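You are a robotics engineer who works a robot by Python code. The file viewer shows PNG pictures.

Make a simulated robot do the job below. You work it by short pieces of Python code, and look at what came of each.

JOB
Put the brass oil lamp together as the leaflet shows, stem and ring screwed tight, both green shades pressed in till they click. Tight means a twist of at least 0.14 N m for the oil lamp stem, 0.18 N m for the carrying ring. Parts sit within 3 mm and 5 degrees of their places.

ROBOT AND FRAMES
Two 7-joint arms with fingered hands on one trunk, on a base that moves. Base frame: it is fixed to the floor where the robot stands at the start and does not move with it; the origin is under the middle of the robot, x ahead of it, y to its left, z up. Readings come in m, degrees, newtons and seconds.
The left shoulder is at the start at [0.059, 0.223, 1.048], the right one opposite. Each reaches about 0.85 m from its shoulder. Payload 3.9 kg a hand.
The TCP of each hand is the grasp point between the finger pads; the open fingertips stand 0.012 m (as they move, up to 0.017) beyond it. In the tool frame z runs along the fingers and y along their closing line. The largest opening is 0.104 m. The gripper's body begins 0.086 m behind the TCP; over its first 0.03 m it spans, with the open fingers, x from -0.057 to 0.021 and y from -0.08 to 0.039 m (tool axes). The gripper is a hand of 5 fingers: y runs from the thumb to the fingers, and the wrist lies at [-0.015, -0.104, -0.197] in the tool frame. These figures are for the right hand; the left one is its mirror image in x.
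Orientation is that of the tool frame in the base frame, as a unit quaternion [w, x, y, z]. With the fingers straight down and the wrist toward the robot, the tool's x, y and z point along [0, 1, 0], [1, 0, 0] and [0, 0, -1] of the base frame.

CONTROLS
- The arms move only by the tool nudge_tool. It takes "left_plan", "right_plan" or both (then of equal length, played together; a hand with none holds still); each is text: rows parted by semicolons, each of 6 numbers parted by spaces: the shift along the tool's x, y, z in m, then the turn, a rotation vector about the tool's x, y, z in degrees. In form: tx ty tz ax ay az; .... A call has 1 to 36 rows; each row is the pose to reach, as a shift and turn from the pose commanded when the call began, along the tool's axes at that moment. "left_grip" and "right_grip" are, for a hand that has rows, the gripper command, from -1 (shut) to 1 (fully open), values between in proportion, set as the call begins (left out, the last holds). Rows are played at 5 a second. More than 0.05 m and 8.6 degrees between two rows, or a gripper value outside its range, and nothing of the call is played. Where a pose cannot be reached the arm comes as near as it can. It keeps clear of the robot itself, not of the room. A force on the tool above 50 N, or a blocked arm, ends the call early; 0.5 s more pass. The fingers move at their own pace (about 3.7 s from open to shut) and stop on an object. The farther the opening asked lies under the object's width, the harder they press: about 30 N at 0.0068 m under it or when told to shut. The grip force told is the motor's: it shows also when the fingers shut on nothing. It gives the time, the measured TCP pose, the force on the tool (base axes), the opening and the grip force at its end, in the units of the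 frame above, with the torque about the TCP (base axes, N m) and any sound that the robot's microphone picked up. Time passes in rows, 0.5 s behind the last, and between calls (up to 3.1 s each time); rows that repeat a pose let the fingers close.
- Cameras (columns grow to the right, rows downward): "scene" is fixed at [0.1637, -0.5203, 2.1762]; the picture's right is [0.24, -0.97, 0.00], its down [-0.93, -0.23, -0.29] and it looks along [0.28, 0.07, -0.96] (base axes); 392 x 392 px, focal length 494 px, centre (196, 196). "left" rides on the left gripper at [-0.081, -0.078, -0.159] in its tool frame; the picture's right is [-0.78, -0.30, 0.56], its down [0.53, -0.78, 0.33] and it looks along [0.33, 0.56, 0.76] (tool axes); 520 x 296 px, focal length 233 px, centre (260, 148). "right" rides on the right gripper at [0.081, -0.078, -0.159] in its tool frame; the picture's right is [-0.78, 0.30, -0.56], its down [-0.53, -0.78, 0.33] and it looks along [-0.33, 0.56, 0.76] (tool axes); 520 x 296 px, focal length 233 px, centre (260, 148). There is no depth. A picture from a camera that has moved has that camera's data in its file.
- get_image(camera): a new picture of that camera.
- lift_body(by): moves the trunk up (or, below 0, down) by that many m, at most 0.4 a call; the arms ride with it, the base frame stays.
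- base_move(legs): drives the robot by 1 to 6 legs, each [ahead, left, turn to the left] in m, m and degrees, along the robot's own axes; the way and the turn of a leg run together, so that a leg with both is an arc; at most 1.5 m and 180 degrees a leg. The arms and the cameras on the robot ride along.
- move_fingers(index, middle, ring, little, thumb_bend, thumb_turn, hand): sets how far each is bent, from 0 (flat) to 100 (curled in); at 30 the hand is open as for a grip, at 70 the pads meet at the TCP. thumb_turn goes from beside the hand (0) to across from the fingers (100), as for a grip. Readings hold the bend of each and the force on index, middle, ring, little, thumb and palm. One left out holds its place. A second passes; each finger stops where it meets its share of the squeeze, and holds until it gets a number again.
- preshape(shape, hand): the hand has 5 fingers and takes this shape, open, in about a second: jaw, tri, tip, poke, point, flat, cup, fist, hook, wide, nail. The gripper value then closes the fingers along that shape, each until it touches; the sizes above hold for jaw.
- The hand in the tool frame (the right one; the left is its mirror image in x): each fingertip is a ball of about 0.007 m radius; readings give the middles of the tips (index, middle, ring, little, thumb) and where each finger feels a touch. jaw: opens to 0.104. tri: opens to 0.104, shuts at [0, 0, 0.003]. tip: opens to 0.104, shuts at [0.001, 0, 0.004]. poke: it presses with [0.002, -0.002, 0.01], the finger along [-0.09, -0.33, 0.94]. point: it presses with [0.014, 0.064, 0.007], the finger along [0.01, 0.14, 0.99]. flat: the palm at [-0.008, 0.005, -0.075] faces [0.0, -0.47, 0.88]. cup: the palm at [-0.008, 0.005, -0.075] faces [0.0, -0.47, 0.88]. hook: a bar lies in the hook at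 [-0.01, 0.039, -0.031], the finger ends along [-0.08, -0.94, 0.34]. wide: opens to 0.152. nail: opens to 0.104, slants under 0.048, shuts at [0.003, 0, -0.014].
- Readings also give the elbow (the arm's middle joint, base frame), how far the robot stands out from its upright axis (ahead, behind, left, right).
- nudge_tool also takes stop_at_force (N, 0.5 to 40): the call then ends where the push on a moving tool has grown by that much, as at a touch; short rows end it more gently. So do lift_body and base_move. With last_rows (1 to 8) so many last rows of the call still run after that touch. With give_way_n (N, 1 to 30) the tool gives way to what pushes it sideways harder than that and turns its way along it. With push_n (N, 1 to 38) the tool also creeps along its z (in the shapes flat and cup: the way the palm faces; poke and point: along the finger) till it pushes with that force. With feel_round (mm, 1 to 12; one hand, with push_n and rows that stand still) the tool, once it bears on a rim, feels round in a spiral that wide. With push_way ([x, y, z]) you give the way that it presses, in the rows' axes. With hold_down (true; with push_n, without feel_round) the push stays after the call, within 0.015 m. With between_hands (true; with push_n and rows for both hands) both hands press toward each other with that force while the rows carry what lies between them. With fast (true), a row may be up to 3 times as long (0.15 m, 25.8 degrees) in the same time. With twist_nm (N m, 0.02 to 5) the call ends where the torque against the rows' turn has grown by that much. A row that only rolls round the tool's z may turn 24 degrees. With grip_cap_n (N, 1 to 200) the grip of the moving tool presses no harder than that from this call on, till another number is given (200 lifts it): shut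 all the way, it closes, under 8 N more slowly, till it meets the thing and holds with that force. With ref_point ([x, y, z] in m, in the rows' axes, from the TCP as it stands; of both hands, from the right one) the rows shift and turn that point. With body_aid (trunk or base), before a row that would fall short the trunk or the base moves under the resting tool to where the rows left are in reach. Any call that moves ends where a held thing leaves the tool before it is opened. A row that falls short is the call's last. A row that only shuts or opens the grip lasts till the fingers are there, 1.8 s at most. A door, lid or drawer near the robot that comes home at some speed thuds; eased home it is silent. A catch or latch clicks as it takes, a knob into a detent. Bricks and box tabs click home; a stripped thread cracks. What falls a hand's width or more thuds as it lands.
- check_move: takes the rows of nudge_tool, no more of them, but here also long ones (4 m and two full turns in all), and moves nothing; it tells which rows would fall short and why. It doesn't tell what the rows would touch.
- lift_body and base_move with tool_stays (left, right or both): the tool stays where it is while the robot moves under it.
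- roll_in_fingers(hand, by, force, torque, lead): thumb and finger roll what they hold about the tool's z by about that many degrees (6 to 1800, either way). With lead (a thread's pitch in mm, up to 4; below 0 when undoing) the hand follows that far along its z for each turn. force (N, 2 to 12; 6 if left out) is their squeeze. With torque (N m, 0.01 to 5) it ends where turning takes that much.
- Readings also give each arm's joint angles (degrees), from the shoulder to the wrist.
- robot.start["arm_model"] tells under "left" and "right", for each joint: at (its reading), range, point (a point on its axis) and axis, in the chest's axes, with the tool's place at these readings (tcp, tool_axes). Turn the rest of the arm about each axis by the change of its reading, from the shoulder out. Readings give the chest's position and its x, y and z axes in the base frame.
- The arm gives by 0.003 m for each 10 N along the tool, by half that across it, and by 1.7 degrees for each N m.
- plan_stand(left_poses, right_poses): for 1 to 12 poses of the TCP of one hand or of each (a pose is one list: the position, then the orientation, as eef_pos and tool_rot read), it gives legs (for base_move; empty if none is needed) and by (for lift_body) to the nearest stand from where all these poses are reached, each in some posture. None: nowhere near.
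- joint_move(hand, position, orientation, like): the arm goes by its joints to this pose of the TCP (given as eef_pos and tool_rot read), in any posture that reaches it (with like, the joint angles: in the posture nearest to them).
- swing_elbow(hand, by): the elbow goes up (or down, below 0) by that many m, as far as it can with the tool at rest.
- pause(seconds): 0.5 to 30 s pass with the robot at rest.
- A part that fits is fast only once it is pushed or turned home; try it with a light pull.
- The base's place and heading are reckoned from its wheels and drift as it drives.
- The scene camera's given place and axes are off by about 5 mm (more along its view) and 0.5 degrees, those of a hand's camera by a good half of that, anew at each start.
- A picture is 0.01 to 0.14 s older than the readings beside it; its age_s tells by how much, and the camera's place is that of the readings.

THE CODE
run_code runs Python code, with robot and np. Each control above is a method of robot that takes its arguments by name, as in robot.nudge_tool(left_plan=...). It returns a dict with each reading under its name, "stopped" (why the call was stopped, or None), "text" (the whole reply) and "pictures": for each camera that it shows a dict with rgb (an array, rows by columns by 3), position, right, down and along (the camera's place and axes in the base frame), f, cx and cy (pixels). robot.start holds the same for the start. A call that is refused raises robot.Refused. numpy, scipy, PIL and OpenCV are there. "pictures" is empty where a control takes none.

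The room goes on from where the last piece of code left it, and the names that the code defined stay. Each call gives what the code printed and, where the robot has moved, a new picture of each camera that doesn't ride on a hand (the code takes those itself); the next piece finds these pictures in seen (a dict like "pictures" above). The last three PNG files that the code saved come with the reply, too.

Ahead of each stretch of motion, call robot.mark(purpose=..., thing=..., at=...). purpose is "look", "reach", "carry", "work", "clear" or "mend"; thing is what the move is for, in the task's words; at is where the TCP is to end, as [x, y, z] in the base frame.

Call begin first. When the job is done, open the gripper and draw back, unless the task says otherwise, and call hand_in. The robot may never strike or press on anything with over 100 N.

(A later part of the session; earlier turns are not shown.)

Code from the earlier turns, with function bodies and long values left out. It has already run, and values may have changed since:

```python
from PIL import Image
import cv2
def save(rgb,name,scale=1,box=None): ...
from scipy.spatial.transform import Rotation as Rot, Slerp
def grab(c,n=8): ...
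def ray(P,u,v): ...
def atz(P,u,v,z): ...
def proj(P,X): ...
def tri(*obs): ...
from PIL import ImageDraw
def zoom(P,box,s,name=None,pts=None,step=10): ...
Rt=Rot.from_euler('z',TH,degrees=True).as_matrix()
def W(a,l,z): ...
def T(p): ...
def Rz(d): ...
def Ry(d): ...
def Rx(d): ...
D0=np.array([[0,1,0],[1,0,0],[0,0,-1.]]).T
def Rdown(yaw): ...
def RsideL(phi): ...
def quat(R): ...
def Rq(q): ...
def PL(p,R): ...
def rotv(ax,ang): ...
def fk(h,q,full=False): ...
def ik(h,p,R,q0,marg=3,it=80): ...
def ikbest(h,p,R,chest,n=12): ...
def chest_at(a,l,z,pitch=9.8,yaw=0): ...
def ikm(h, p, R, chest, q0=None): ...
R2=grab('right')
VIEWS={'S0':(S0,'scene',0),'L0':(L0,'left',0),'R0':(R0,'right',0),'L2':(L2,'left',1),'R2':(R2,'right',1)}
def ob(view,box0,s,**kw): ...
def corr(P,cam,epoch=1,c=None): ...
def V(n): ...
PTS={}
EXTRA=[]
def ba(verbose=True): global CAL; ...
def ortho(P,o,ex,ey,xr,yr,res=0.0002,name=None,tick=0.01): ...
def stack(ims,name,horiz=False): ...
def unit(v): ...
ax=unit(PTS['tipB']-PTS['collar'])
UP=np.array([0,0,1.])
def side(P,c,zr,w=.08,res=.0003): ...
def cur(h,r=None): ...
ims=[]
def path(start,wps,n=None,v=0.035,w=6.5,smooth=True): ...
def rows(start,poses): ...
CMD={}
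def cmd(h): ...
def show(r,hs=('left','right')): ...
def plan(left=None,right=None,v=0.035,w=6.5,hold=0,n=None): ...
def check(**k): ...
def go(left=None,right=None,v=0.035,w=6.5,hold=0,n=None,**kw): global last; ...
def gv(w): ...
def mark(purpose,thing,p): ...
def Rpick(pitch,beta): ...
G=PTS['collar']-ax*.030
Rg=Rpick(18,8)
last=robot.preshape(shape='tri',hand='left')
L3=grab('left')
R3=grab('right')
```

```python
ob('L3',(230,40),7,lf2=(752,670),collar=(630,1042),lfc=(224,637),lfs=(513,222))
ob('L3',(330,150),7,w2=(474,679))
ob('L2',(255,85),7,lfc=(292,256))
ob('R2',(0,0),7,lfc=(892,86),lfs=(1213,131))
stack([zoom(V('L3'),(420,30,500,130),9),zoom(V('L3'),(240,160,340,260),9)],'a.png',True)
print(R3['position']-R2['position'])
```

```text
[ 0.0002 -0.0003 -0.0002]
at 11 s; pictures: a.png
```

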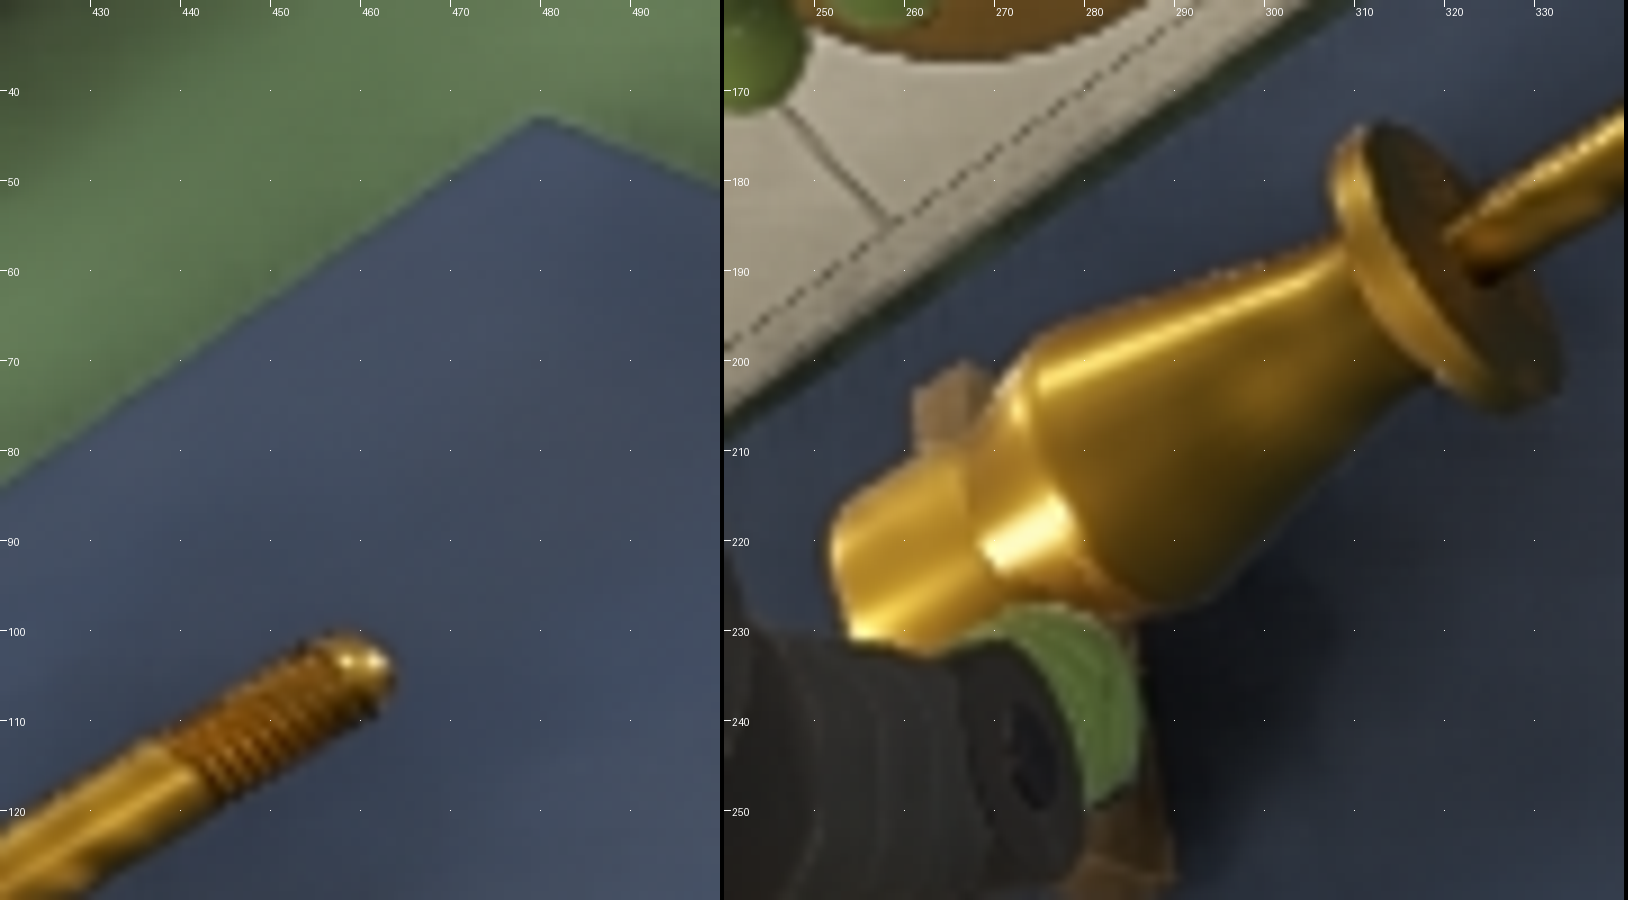

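```python
ob('L3',(420,30),9,m3=(539,114),tipB=(392,650))
FIX=[]  # (view, world point, uv, sigma)
p,R=cur('left');ft=np.array(last['left_fingertips'])
FIX+=[('L3',p+R@ft[0],(230+195/7,40+812/7),2),('L3',p+R@ft[1],(230+82/7,40+876/7),2)]
EXTRA.append(lambda c,X: np.concatenate([(proj(corr(*VIEWS[v],c=c),x)-uv)/s for v,x,uv,s in FIX]))
ba()
print([proj(V(v),x)-uv for v,x,uv,s in FIX])
ax=unit(PTS['tipB']-PTS['collar']);ims=[];print(T(ax))
for v in ('L3','R2'):
    P=V(v);ey=unit(np.cross(P['position']-PTS['collar'],ax))
    ims.append(ortho(P,PTS['collar'],ax,ey,(-.095,.135),(-.03,.03)))
stack(ims,'a.png')
```

```text
m3 [ 0.9385 -0.6644  0.8099] [2.5 1.6 2.1] [('L2', 0.1), ('R2', 0.4), ('S0', 0.3), ('L3', 0.2)]
font [ 0.735  -0.5021  0.8633] [2.4 1.4 3.5] [('L2', 0.1), ('R2', 0.0), ('S0', 0.1)]
w1 [ 0.7617 -0.4429  0.8596] [2.8 1.5 4.2] [('L2', 0.0), ('R2', 0.0)]
w2 [ 0.7944 -0.5289  0.8589] [2.4 1.3 3.2] [('L2', 0.2), ('R2', 0.1), ('S0', 0.2), ('L3', 0.0)]
w3 [ 0.707  -0.5611  0.8625] [2.3 1.4 3.6] [('L2', 0.2), ('R2', 0.1), ('S0', 0.4)]
w4 [ 0.676  -0.4756  0.8608] [2.6 1.5 7.4] [('L2', 0.1), ('S0', 0.1)]
tipB [ 0.8692 -0.6108  0.8408] [2.5 1.6 2.6] [('L2', 0.3), ('R2', 0.6), ('S0', 0.5), ('L3', 0.2)]
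lf2 [ 0.954  -0.5163  0.8044] [2.9 1.3 2.4] [('L2', 0.5), ('R2', 0.1), ('S0', 0.3), ('L3', 0.1)]
boss [ 0.808  -0.3208  0.8469] [3.9 2.3 5.5] [('L2', 0.1), ('R2', 0.0)]
collar [ 0.8706 -0.4883  0.8419] [2.6 1.3 2.3] [('L2', 0.3), ('R2', 0.4), ('S0', 0.3), ('L3', 0.2)]
bar [ 0.5651 -0.5166  0.8353] [2.3 1.7 3.2] [('R2', 0.1), ('L2', 0.1), ('S0', 0.3), ('R0', 0.2)]
slotB [ 0.5579 -0.5863  0.8293] [2.3 1.6 3.3] [('R2', 0.2), ('L2', 0.1), ('S0', 0.2), ('R0', 0.1)]
m4 [ 0.5401 -0.6616  0.8097] [2.3 1.7 2.2] [('R2', 0.2), ('S0', 0.2)]
blk1 [ 0.6319 -0.2523  0.8308] [3.  2.2 4.3] [('S0', 0.1), ('R0', 0.1)]
blk2 [ 0.5937 -0.2506  0.822 ] [3.  2.2 4.7] [('S0', 0.2), ('R0', 0.2)]
m1 [0.5474 0.0381 0.8095] [3.3 2.9 2.2] [('S0', 0.1), ('R0', 0.8), ('L0', 0.5)]
m2 [0.9432 0.0352 0.8097] [3.8 2.7 2.2] [('S0', 0.1), ('R0', 0.1)]
lid [ 0.8362 -0.0504  0.8456] [3.4 2.4 2.6] [('S0', 0.3), ('R0', 0.1), ('L0', 0.2)]
lfc [ 0.9866 -0.446   0.8606] [2.9 1.3 1.9] [('L3', 0.2), ('L2', 0.4), ('R2', 0.2)]
lfs [ 1.1452 -0.5174  0.8038] [5.8 1.9 3.2] [('L3', 0.2), ('R2', 0.3)]
cal [ 0.0033 -0.0009  0.004   0.0021  0.0022  0.0001 -0.0009 -0.0008 -0.0032 -0.0129 -0.0007  0.0003  0.0027  0.0013 -0.002  -0.0021  0.0031 -0.0007  0.0018
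 -0.0047 -0.0086]
[array([-0.5977, -0.7136]), array([0.4289, 0.3121])]
[-0.0113 -0.9999 -0.0093]
at 11 s; pictures: a.png
```

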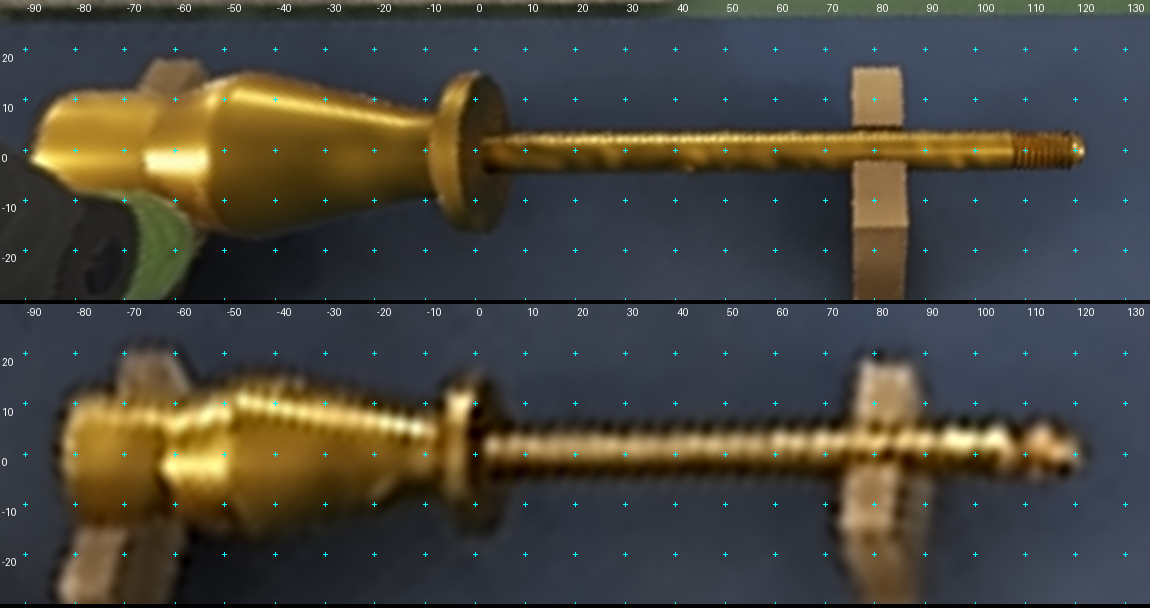

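```python
G=PTS['collar']-ax*.026+Rg[:,2]*.001
mark('reach','oil lamp stem',G)
go(left=[(G,Rg)],v=.02,left_grip=gv(.044))
L4=grab('left');VIEWS['L4']=(L4,'left',1)
zoom(V('L4'),(180,60,460,296),4,'a.png',pts=list(PTS.values()))
R4=grab('right');zoom(corr(R4,'right'),(0,0,190,120),6,'b.png')
```

```text
t 11.9 stopped: None chest [ 0.1727 -0.4011  1.2099]
   left joints allow a turn about the tool's z of : [40.0, -10.0]
left [ 0.8729 -0.4636  0.8426] F [-0.9  0.1 -0.2] M [-0.01  0.04  0.03] w 0.0428 gf 0.2 [0.0, 0.1, 0.1, 0.0, 0.0, 0.0] q [68.1, -12.3, -90.0, 33.5, 14.7, -53.0, 75.2]
    off cmd mm [ 1.7 -1.5  1.4] deg [-0.3  0.  -0.4]
at 12 s; pictures: scene, a.png, b.png
```

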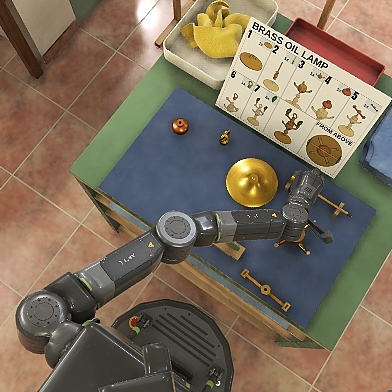

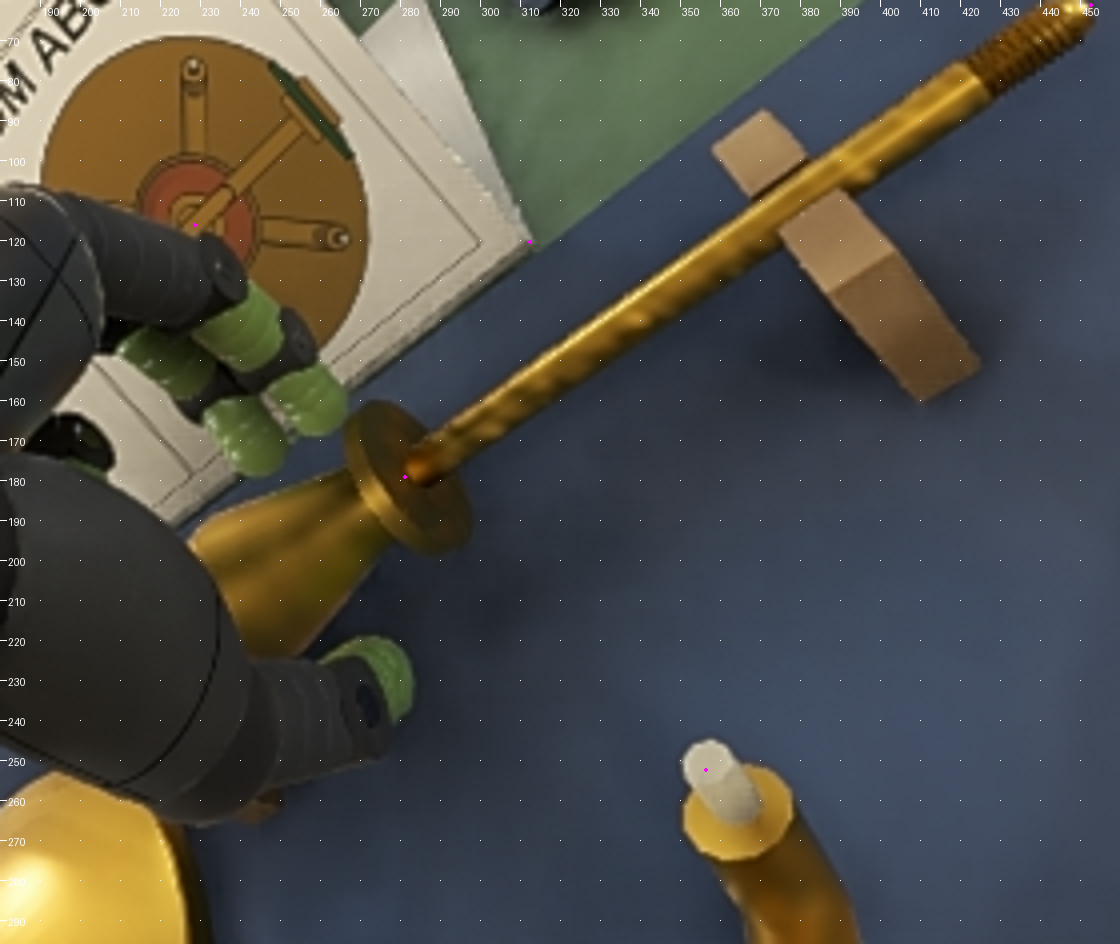

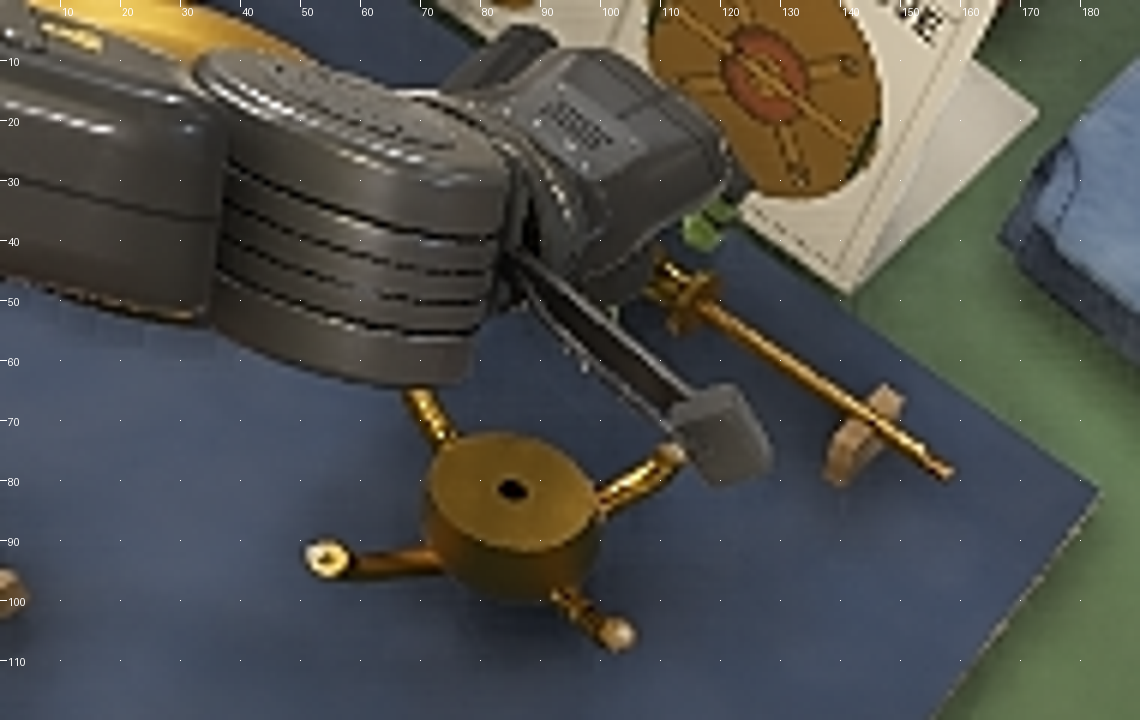

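```python
ob('L4',(180,60),4,w2=(710,764),lf2=(533,245),collar=(408,477))
def sync(h,g=0.7):
    p,R=cur(h);pc,Rc=cmd(h)
    CMD[h]=(pc+g*(p-pc),Rot.from_rotvec(g*Rot.from_matrix(R@Rc.T).as_rotvec()).as_matrix()@Rc)
sync('left',.9)
go(left=[(G,Rg)],hold=6,left_grip=-1)
print(last['left_fingertips'])
L5=grab('left');VIEWS['L5']=(L5,'left',1)
zoom(V('L5'),(180,50,460,296),4,'a.png',pts=list(PTS.values()))
```

```text
t 14.7 stopped: None chest [ 0.1733 -0.4019  1.2092]
   left_mean force : [0.15, 0.11, 0.11]
   left_touch : [[-0.0114, 0.013, -0.02], [0.0113, 0.0087, -0.0058], [0.0278, 0.0073, -0.0367], None, [-0.001, -0.0046, -0.0104]]
   right_mean force : [0.11, 0.01, -0.04]
   left joints allow a turn about the tool's z of : [40.0, -10.0]
left [ 0.8708 -0.461   0.8401] F [ 0.8 -0.5 -0.2] M [-0.03 -0.04 -0.03] w 0.0039 gf 21.2 [7.5, 5.8, 5.9, 0.0, 17.5, 0.0] q [67.9, -12.0, -90.3, 34.4, 13.8, -54.0, 76.3]
    off cmd mm [-0.4  1.1 -1.1] deg [ 0.  -0.5 -0. ]
[[-0.0079, 0.0048, 0.0026], [0.0085, 0.0054, 0.0013], [0.0246, -0.005, -0.0651], [0.0366, -0.006, -0.0704], [-0.0015, -0.0039, -0.0006]]
at 15 s; pictures: scene, a.png
```

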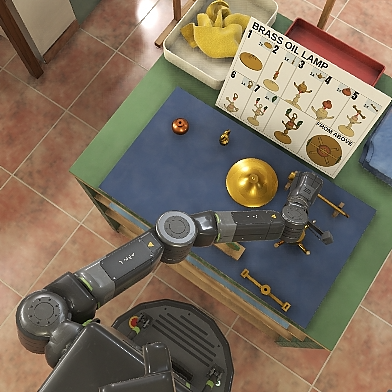

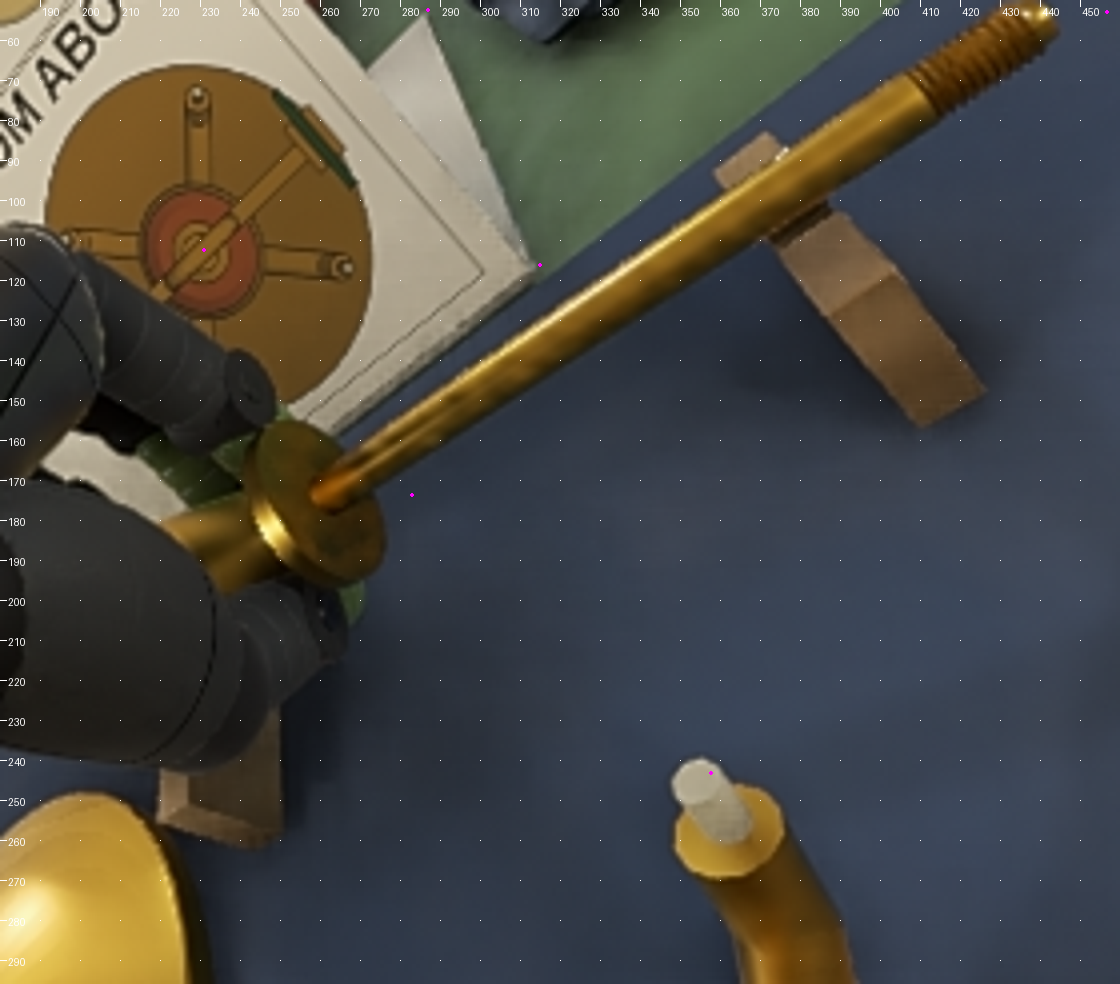

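```python
rr=robot.get_image(camera='left');print(rr['text'])
R5=grab('right');S5=grab('scene');L5b=grab('left')
VIEWS['R5']=(R5,'right',1);VIEWS['S5']=(S5,'scene',0)
print(np.abs(L5b['rgb']-L5['rgb']).mean())
stack([zoom(V('R5'),(90,20,170,100),9),zoom(V('S5'),(280,155,360,235),9)],'a.png',True)
stack([zoom(V('L5'),(220,135,300,215),9),zoom(V('L5'),(385,25,465,105),9)],'b.png',True)
```

```text
taken
5.179525077962578
at 15 s; pictures: a.png, b.png
```

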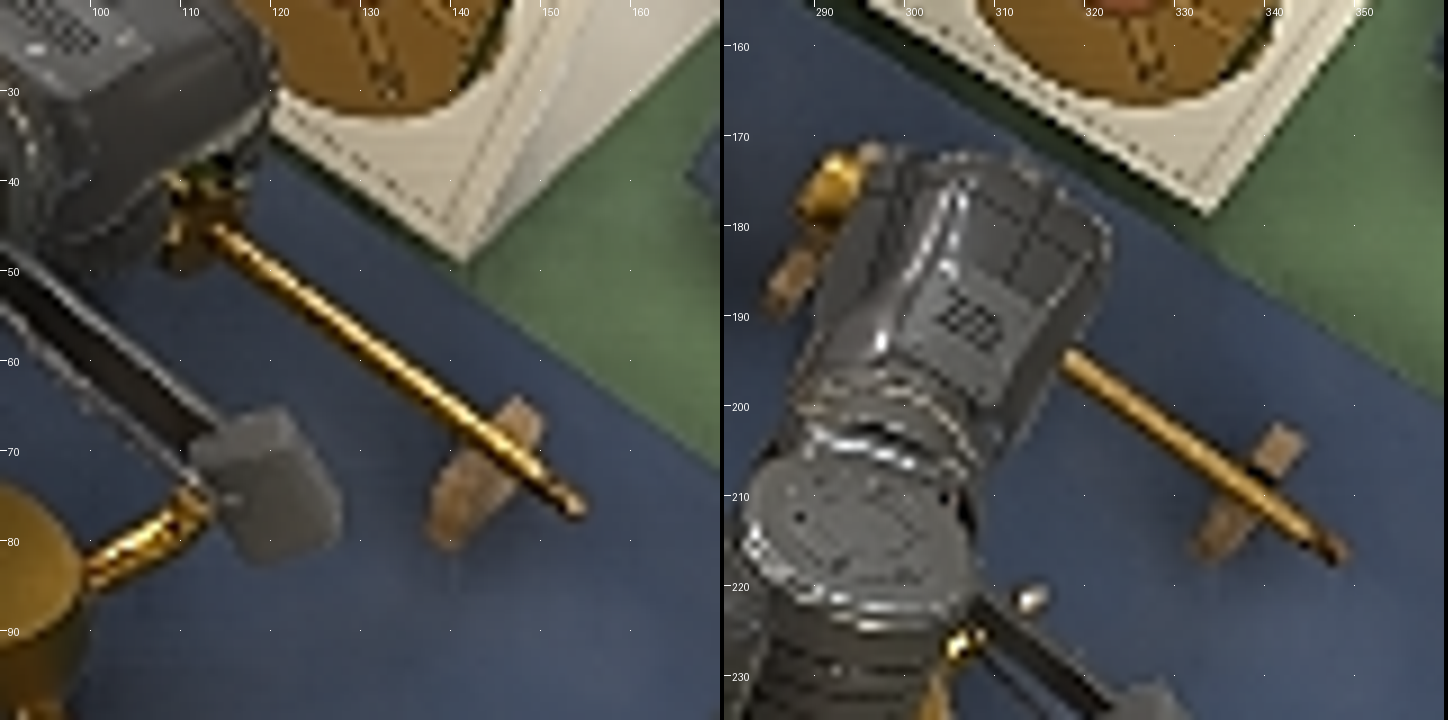

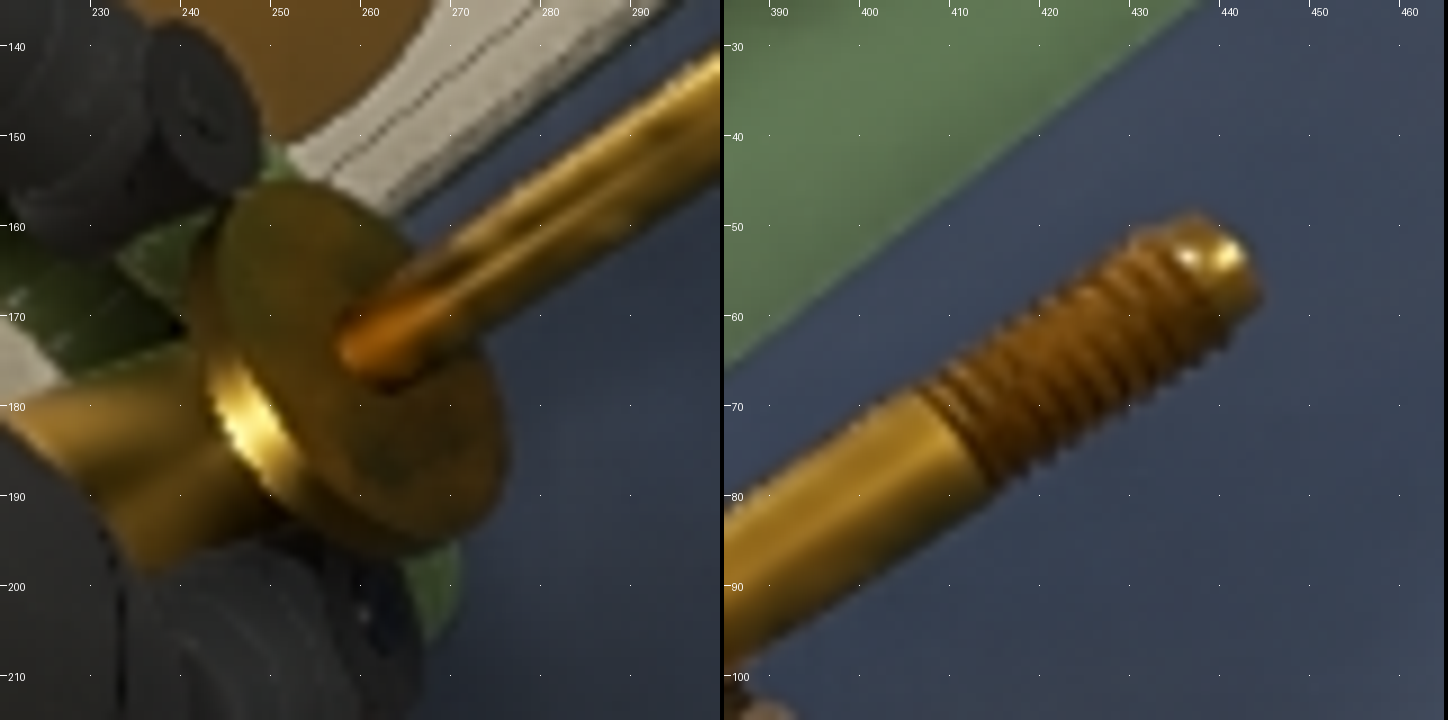

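```python
print(L5b['position']-L5['position'],L5b['along']-L5['along'])
VIEWS['L5']=(L5b,'left',1)
stack([zoom(V('L5'),(220,135,300,215),9),zoom(V('L5'),(385,25,465,105),9)],'b.png',True)
tip,e=tri((V('L5'),385+(1235-724)/9,25+250/9),(V('R5'),90+586/9,20+513/9),(V('S5'),280+(1347-724)/9,155+556/9));print(T(tip),e)
col,e=tri((V('L5'),220+362/9,135+357/9),(V('R5'),90+203/9,20+228/9));print(T(col),e,np.linalg.norm(tip-col))
p,R=cur('left');print(R.T@(tip-p),R.T@(col-p))
```

```text
[0. 0. 0.] [0. 0. 0.]
[ 0.861  -0.6031  0.8534] [0.001, 0.0009, 0.0007]
[ 0.8603 -0.4854  0.8638] [0.001, 0.001] 0.11822662770616396
[-0.1385 -0.005  -0.0354] [-0.0205 -0.0024 -0.0289]
at 15 s; pictures: b.png
```

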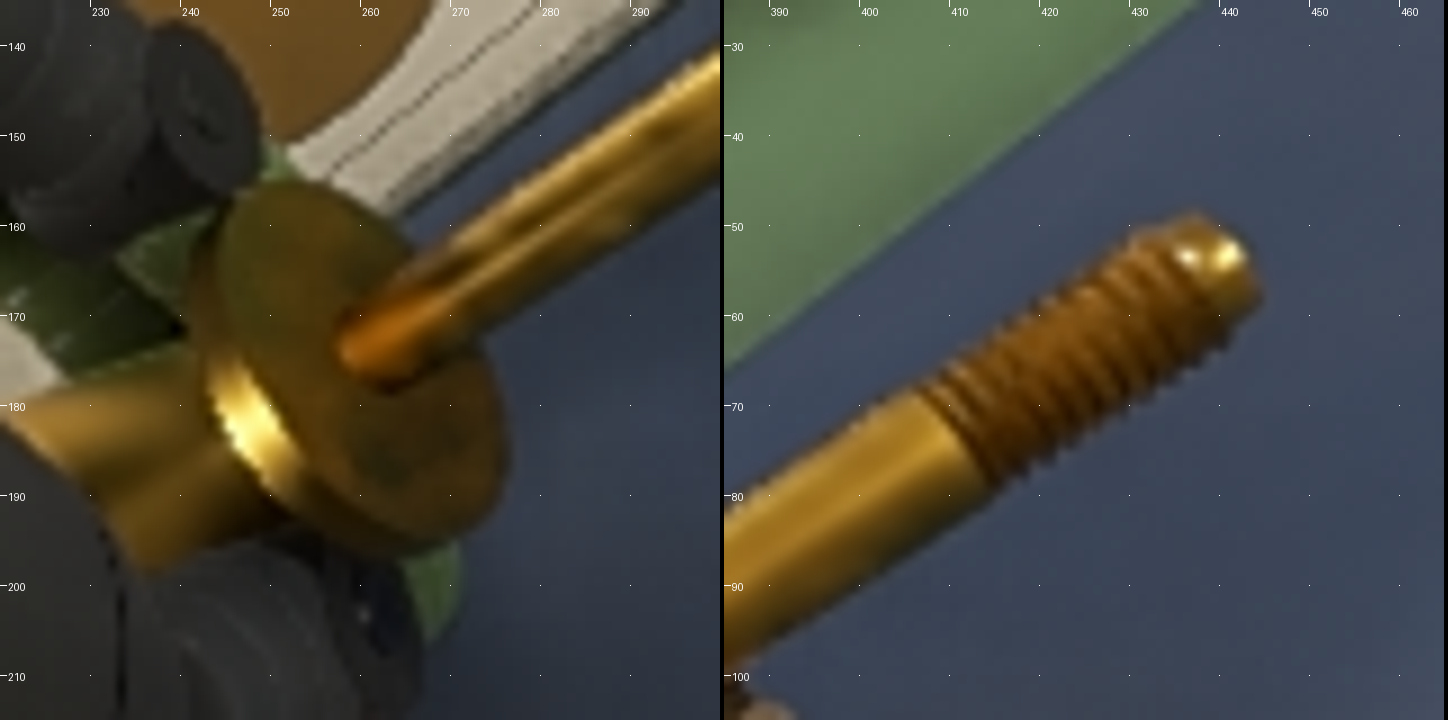

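```python
p,R=cur('left');tipT=R.T@(tip-p);colT=R.T@(col-p);sT=unit(tipT-colT);botT=colT-.081*sT
def align(a,b):
    c=np.cross(a,b);return Rot.from_rotvec(unit(c)*np.arctan2(np.linalg.norm(c),a@b)).as_matrix() if np.linalg.norm(c)>1e-9 else np.eye(3)
def upright(phi,bot):
    R=align(RsideL(phi)@sT,UP)@RsideL(phi);return np.array(bot)-R@botT,R
C=PTS['boss'].copy()
def at(z,c=None):
    c=C if c is None else c
    return np.array([c[0],c[1],z])
E=upright(-80,at(.878))
Rm=Slerp([0,1],Rot.from_matrix([R,E[1]]))
lw=[(p+UP*.045,R),(W(.85,-.40,.96),Rm(.55).as_matrix()),(E[0]+UP*.015,Rm(.95).as_matrix()),E]
rw=[(W(.62,-.66,1.17),Rdown(20)),(W(.74,-.50,1.03),Rdown(50))]
check(left=lw,right=rw)
SPH=np.array([[0,0,0,.02],[-.02,.05,-.02,.04],[-.02,.03,-.07,.05],[0,-.055,-.03,.025],[-.015,-.03,-.1,.055],[-.015,-.07,-.15,.045],[-.015,-.104,-.197,.064],[.087,-.085,-.17,.03],[.04,-.08,-.16,.015]])
def sph(h,P):
    s=SPH.copy()
    if h=='left': s[:,0]*=-1
    return P[0]+s[:,:3]@P[1].T,s[:,3]
n=max(len(path(cmd('left'),lw)),len(path(cmd('right'),rw)))
for a,b in zip(path(cmd('left'),lw,n),path(cmd('right'),rw,n)):
    A,ra=sph('left',a);B,rb=sph('right',b);A=np.vstack([A,a[0]+a[1]@tipT]);ra=np.r_[ra,.005]
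    print(round((np.linalg.norm(A[:,None]-B,axis=2)-ra[:,None]-rb).min(),3),T(a[0]+a[1]@botT),T(A[6]))
```

```text
[17, 17] every row is in reach
left fingertips at the last pose, as now bent (base frame): [[0.641, -0.618, 0.944], [0.642, -0.615, 0.927], [0.644, -0.548, 0.915], [0.644, -0.542, 0.903], [0.633, -0.613, 0.937]]
right fingertips at the last pose, as now bent (base frame): [[0.562, -0.696, 1.028], [0.571, -0.71, 1.027], [0.579, -0.725, 1.031], [0.584, -0.739, 1.05], [0.462, -0.758, 1.029]]
0.345 [ 0.8603 -0.4054  0.8895] [ 0.7106 -0.4743  1.0134]
0.305 [ 0.859  -0.4008  0.9118] [ 0.7087 -0.4661  1.0369]
0.271 [ 0.8575 -0.3915  0.9194] [ 0.7078 -0.4411  1.0522]
0.245 [ 0.8556 -0.3817  0.9218] [ 0.7067 -0.4149  1.0604]
0.223 [ 0.8537 -0.3727  0.924 ] [ 0.7057 -0.3889  1.0666]
0.207 [ 0.8516 -0.3645  0.9261] [ 0.7047 -0.3634  1.0707]
0.195 [ 0.8496 -0.3571  0.9281] [ 0.7039 -0.3385  1.0728]
0.189 [ 0.8475 -0.3505  0.9302] [ 0.7031 -0.3147  1.073 ]
0.183 [ 0.8451 -0.3447  0.9321] [ 0.7023 -0.2919  1.0711]
0.16 [ 0.8418 -0.3393  0.9312] [ 0.7005 -0.27    1.0645]
0.142 [ 0.8368 -0.334   0.9257] [ 0.6971 -0.249   1.0514]
0.129 [ 0.8309 -0.3291  0.9183] [ 0.693  -0.2294  1.0348]
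0.121 [ 0.825  -0.3249  0.9114] [ 0.6888 -0.2116  1.017 ]
0.117 [ 0.8189 -0.3212  0.9051] [ 0.6845 -0.1958  0.9983]
0.116 [ 0.8132 -0.3186  0.8982] [ 0.6805 -0.1824  0.9778]
0.117 [ 0.8092 -0.3192  0.8887] [ 0.6782 -0.1738  0.9535]
0.112 [ 0.808  -0.3208  0.878 ] [ 0.6777 -0.1715  0.935 ]
at 15 s; pictures: scene
```

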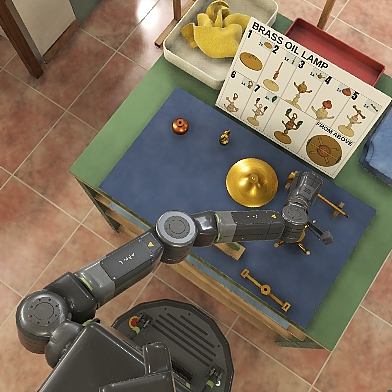

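```python
mark('carry','oil lamp stem',E[0])
go(left=lw,right=rw)
sync('left',.9);sync('right',.9)
L6=grab('left',4);R6=grab('right',4);S6=grab('scene',4)
VIEWS['L6']=(L6,'left',1);VIEWS['R6']=(R6,'right',1);VIEWS['S6']=(S6,'scene',0)
p,R=cur('left');sp=[p+R@x for x in (tipT,colT,botT)]
stack([zoom(V('L6'),(0,0,520,296),2,pts=list(PTS.values())+sp,step=20),zoom(V('R6'),(0,0,520,296),2,pts=list(PTS.values())+sp,step=20)],'a.png')
```

```text
t 19.4 stopped: None chest [ 0.1751 -0.3985  1.2082]
   left_touch : [[-0.0119, 0.0114, -0.0211], [0.0096, 0.0076, -0.0056], [0.0267, 0.0119, -0.0335], None, [-0.0007, -0.0075, -0.0202]]
   left joints allow a turn about the tool's z of : [50.0, -50.0]
   right joints allow a turn about the tool's z of : [30.0, -10.0]
left [ 0.814  -0.3477  0.9367] F [-0.1  0.2 -3.4] M [-0.05  0.01  0.  ] w 0.0015 gf 29.3 [14.1, 14.3, 13.5, 0.0, 9.3, 0.0] q [54.5, 34.5, -79.6, 71.6, 51.3, 16.8, 101.4]
    off cmd mm [-0.6  0.1 -0.2] deg [-0.  -0.3  0.1]
right [ 0.7406 -0.501   1.0335] F [ 0.  -0.6  0.9] M [-0.03  0.01  0.  ] w 0.1037 gf 0.0 [0.0, 0.1, 0.1, 0.0, 0.0, 0.0] q [-64.0, 146.5, 56.7, 90.6, 114.1, -34.8, -4.3]
    off cmd mm [ 0.6 -1.   3.5] deg [ 0.2 -0.  -0.1]
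at 19 s; pictures: scene, a.png
```

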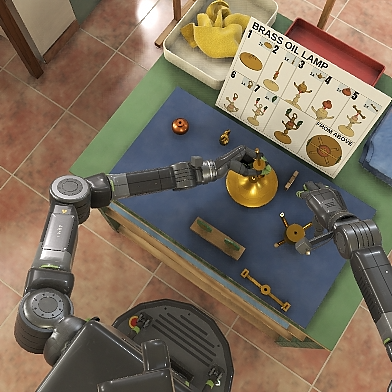

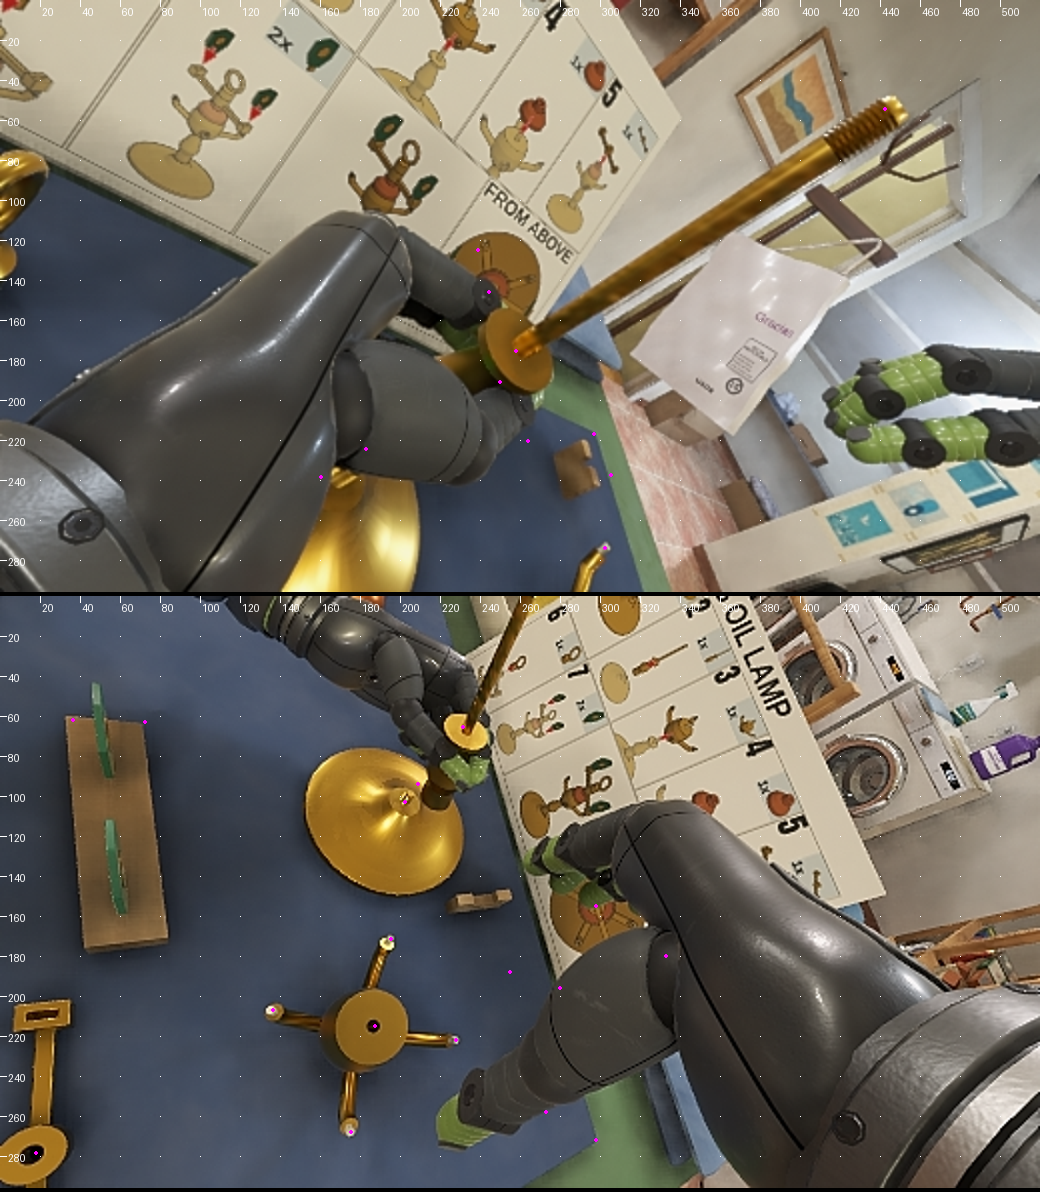

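```python
print(last['left_fingertips'],last['right_fingertips'],T(last['right_elbow']),T(last['left_elbow']))
zoom(V('R6'),(145,0,285,165),7,'a.png')
stack([zoom(V('L6'),(220,125,310,225),8),zoom(V('L6'),(385,25,465,105),9)],'b.png',True)
stack([zoom(V('R6'),(125,160,310,290),6),zoom(V('S6'),(235,140,280,205),12)],'c.png',True)
```

```text
[[-0.0093, 0.0027, 0.0032], [0.0078, 0.0032, 0.0], [0.0249, -0.004, -0.0648], [0.0366, -0.006, -0.0704], [-0.0017, -0.0038, -0.0004]] [[0.0061, 0.0583, 0.0038], [-0.0106, 0.0588, 0.0043], [-0.0288, 0.0589, -0.0002], [-0.0431, 0.0573, -0.0188], [-0.0006, -0.0595, 0.0027]] [ 0.4714 -0.7931  1.3168] [ 0.4423 -0.01    1.0428]
at 19 s; pictures: a.png, b.png, c.png
```

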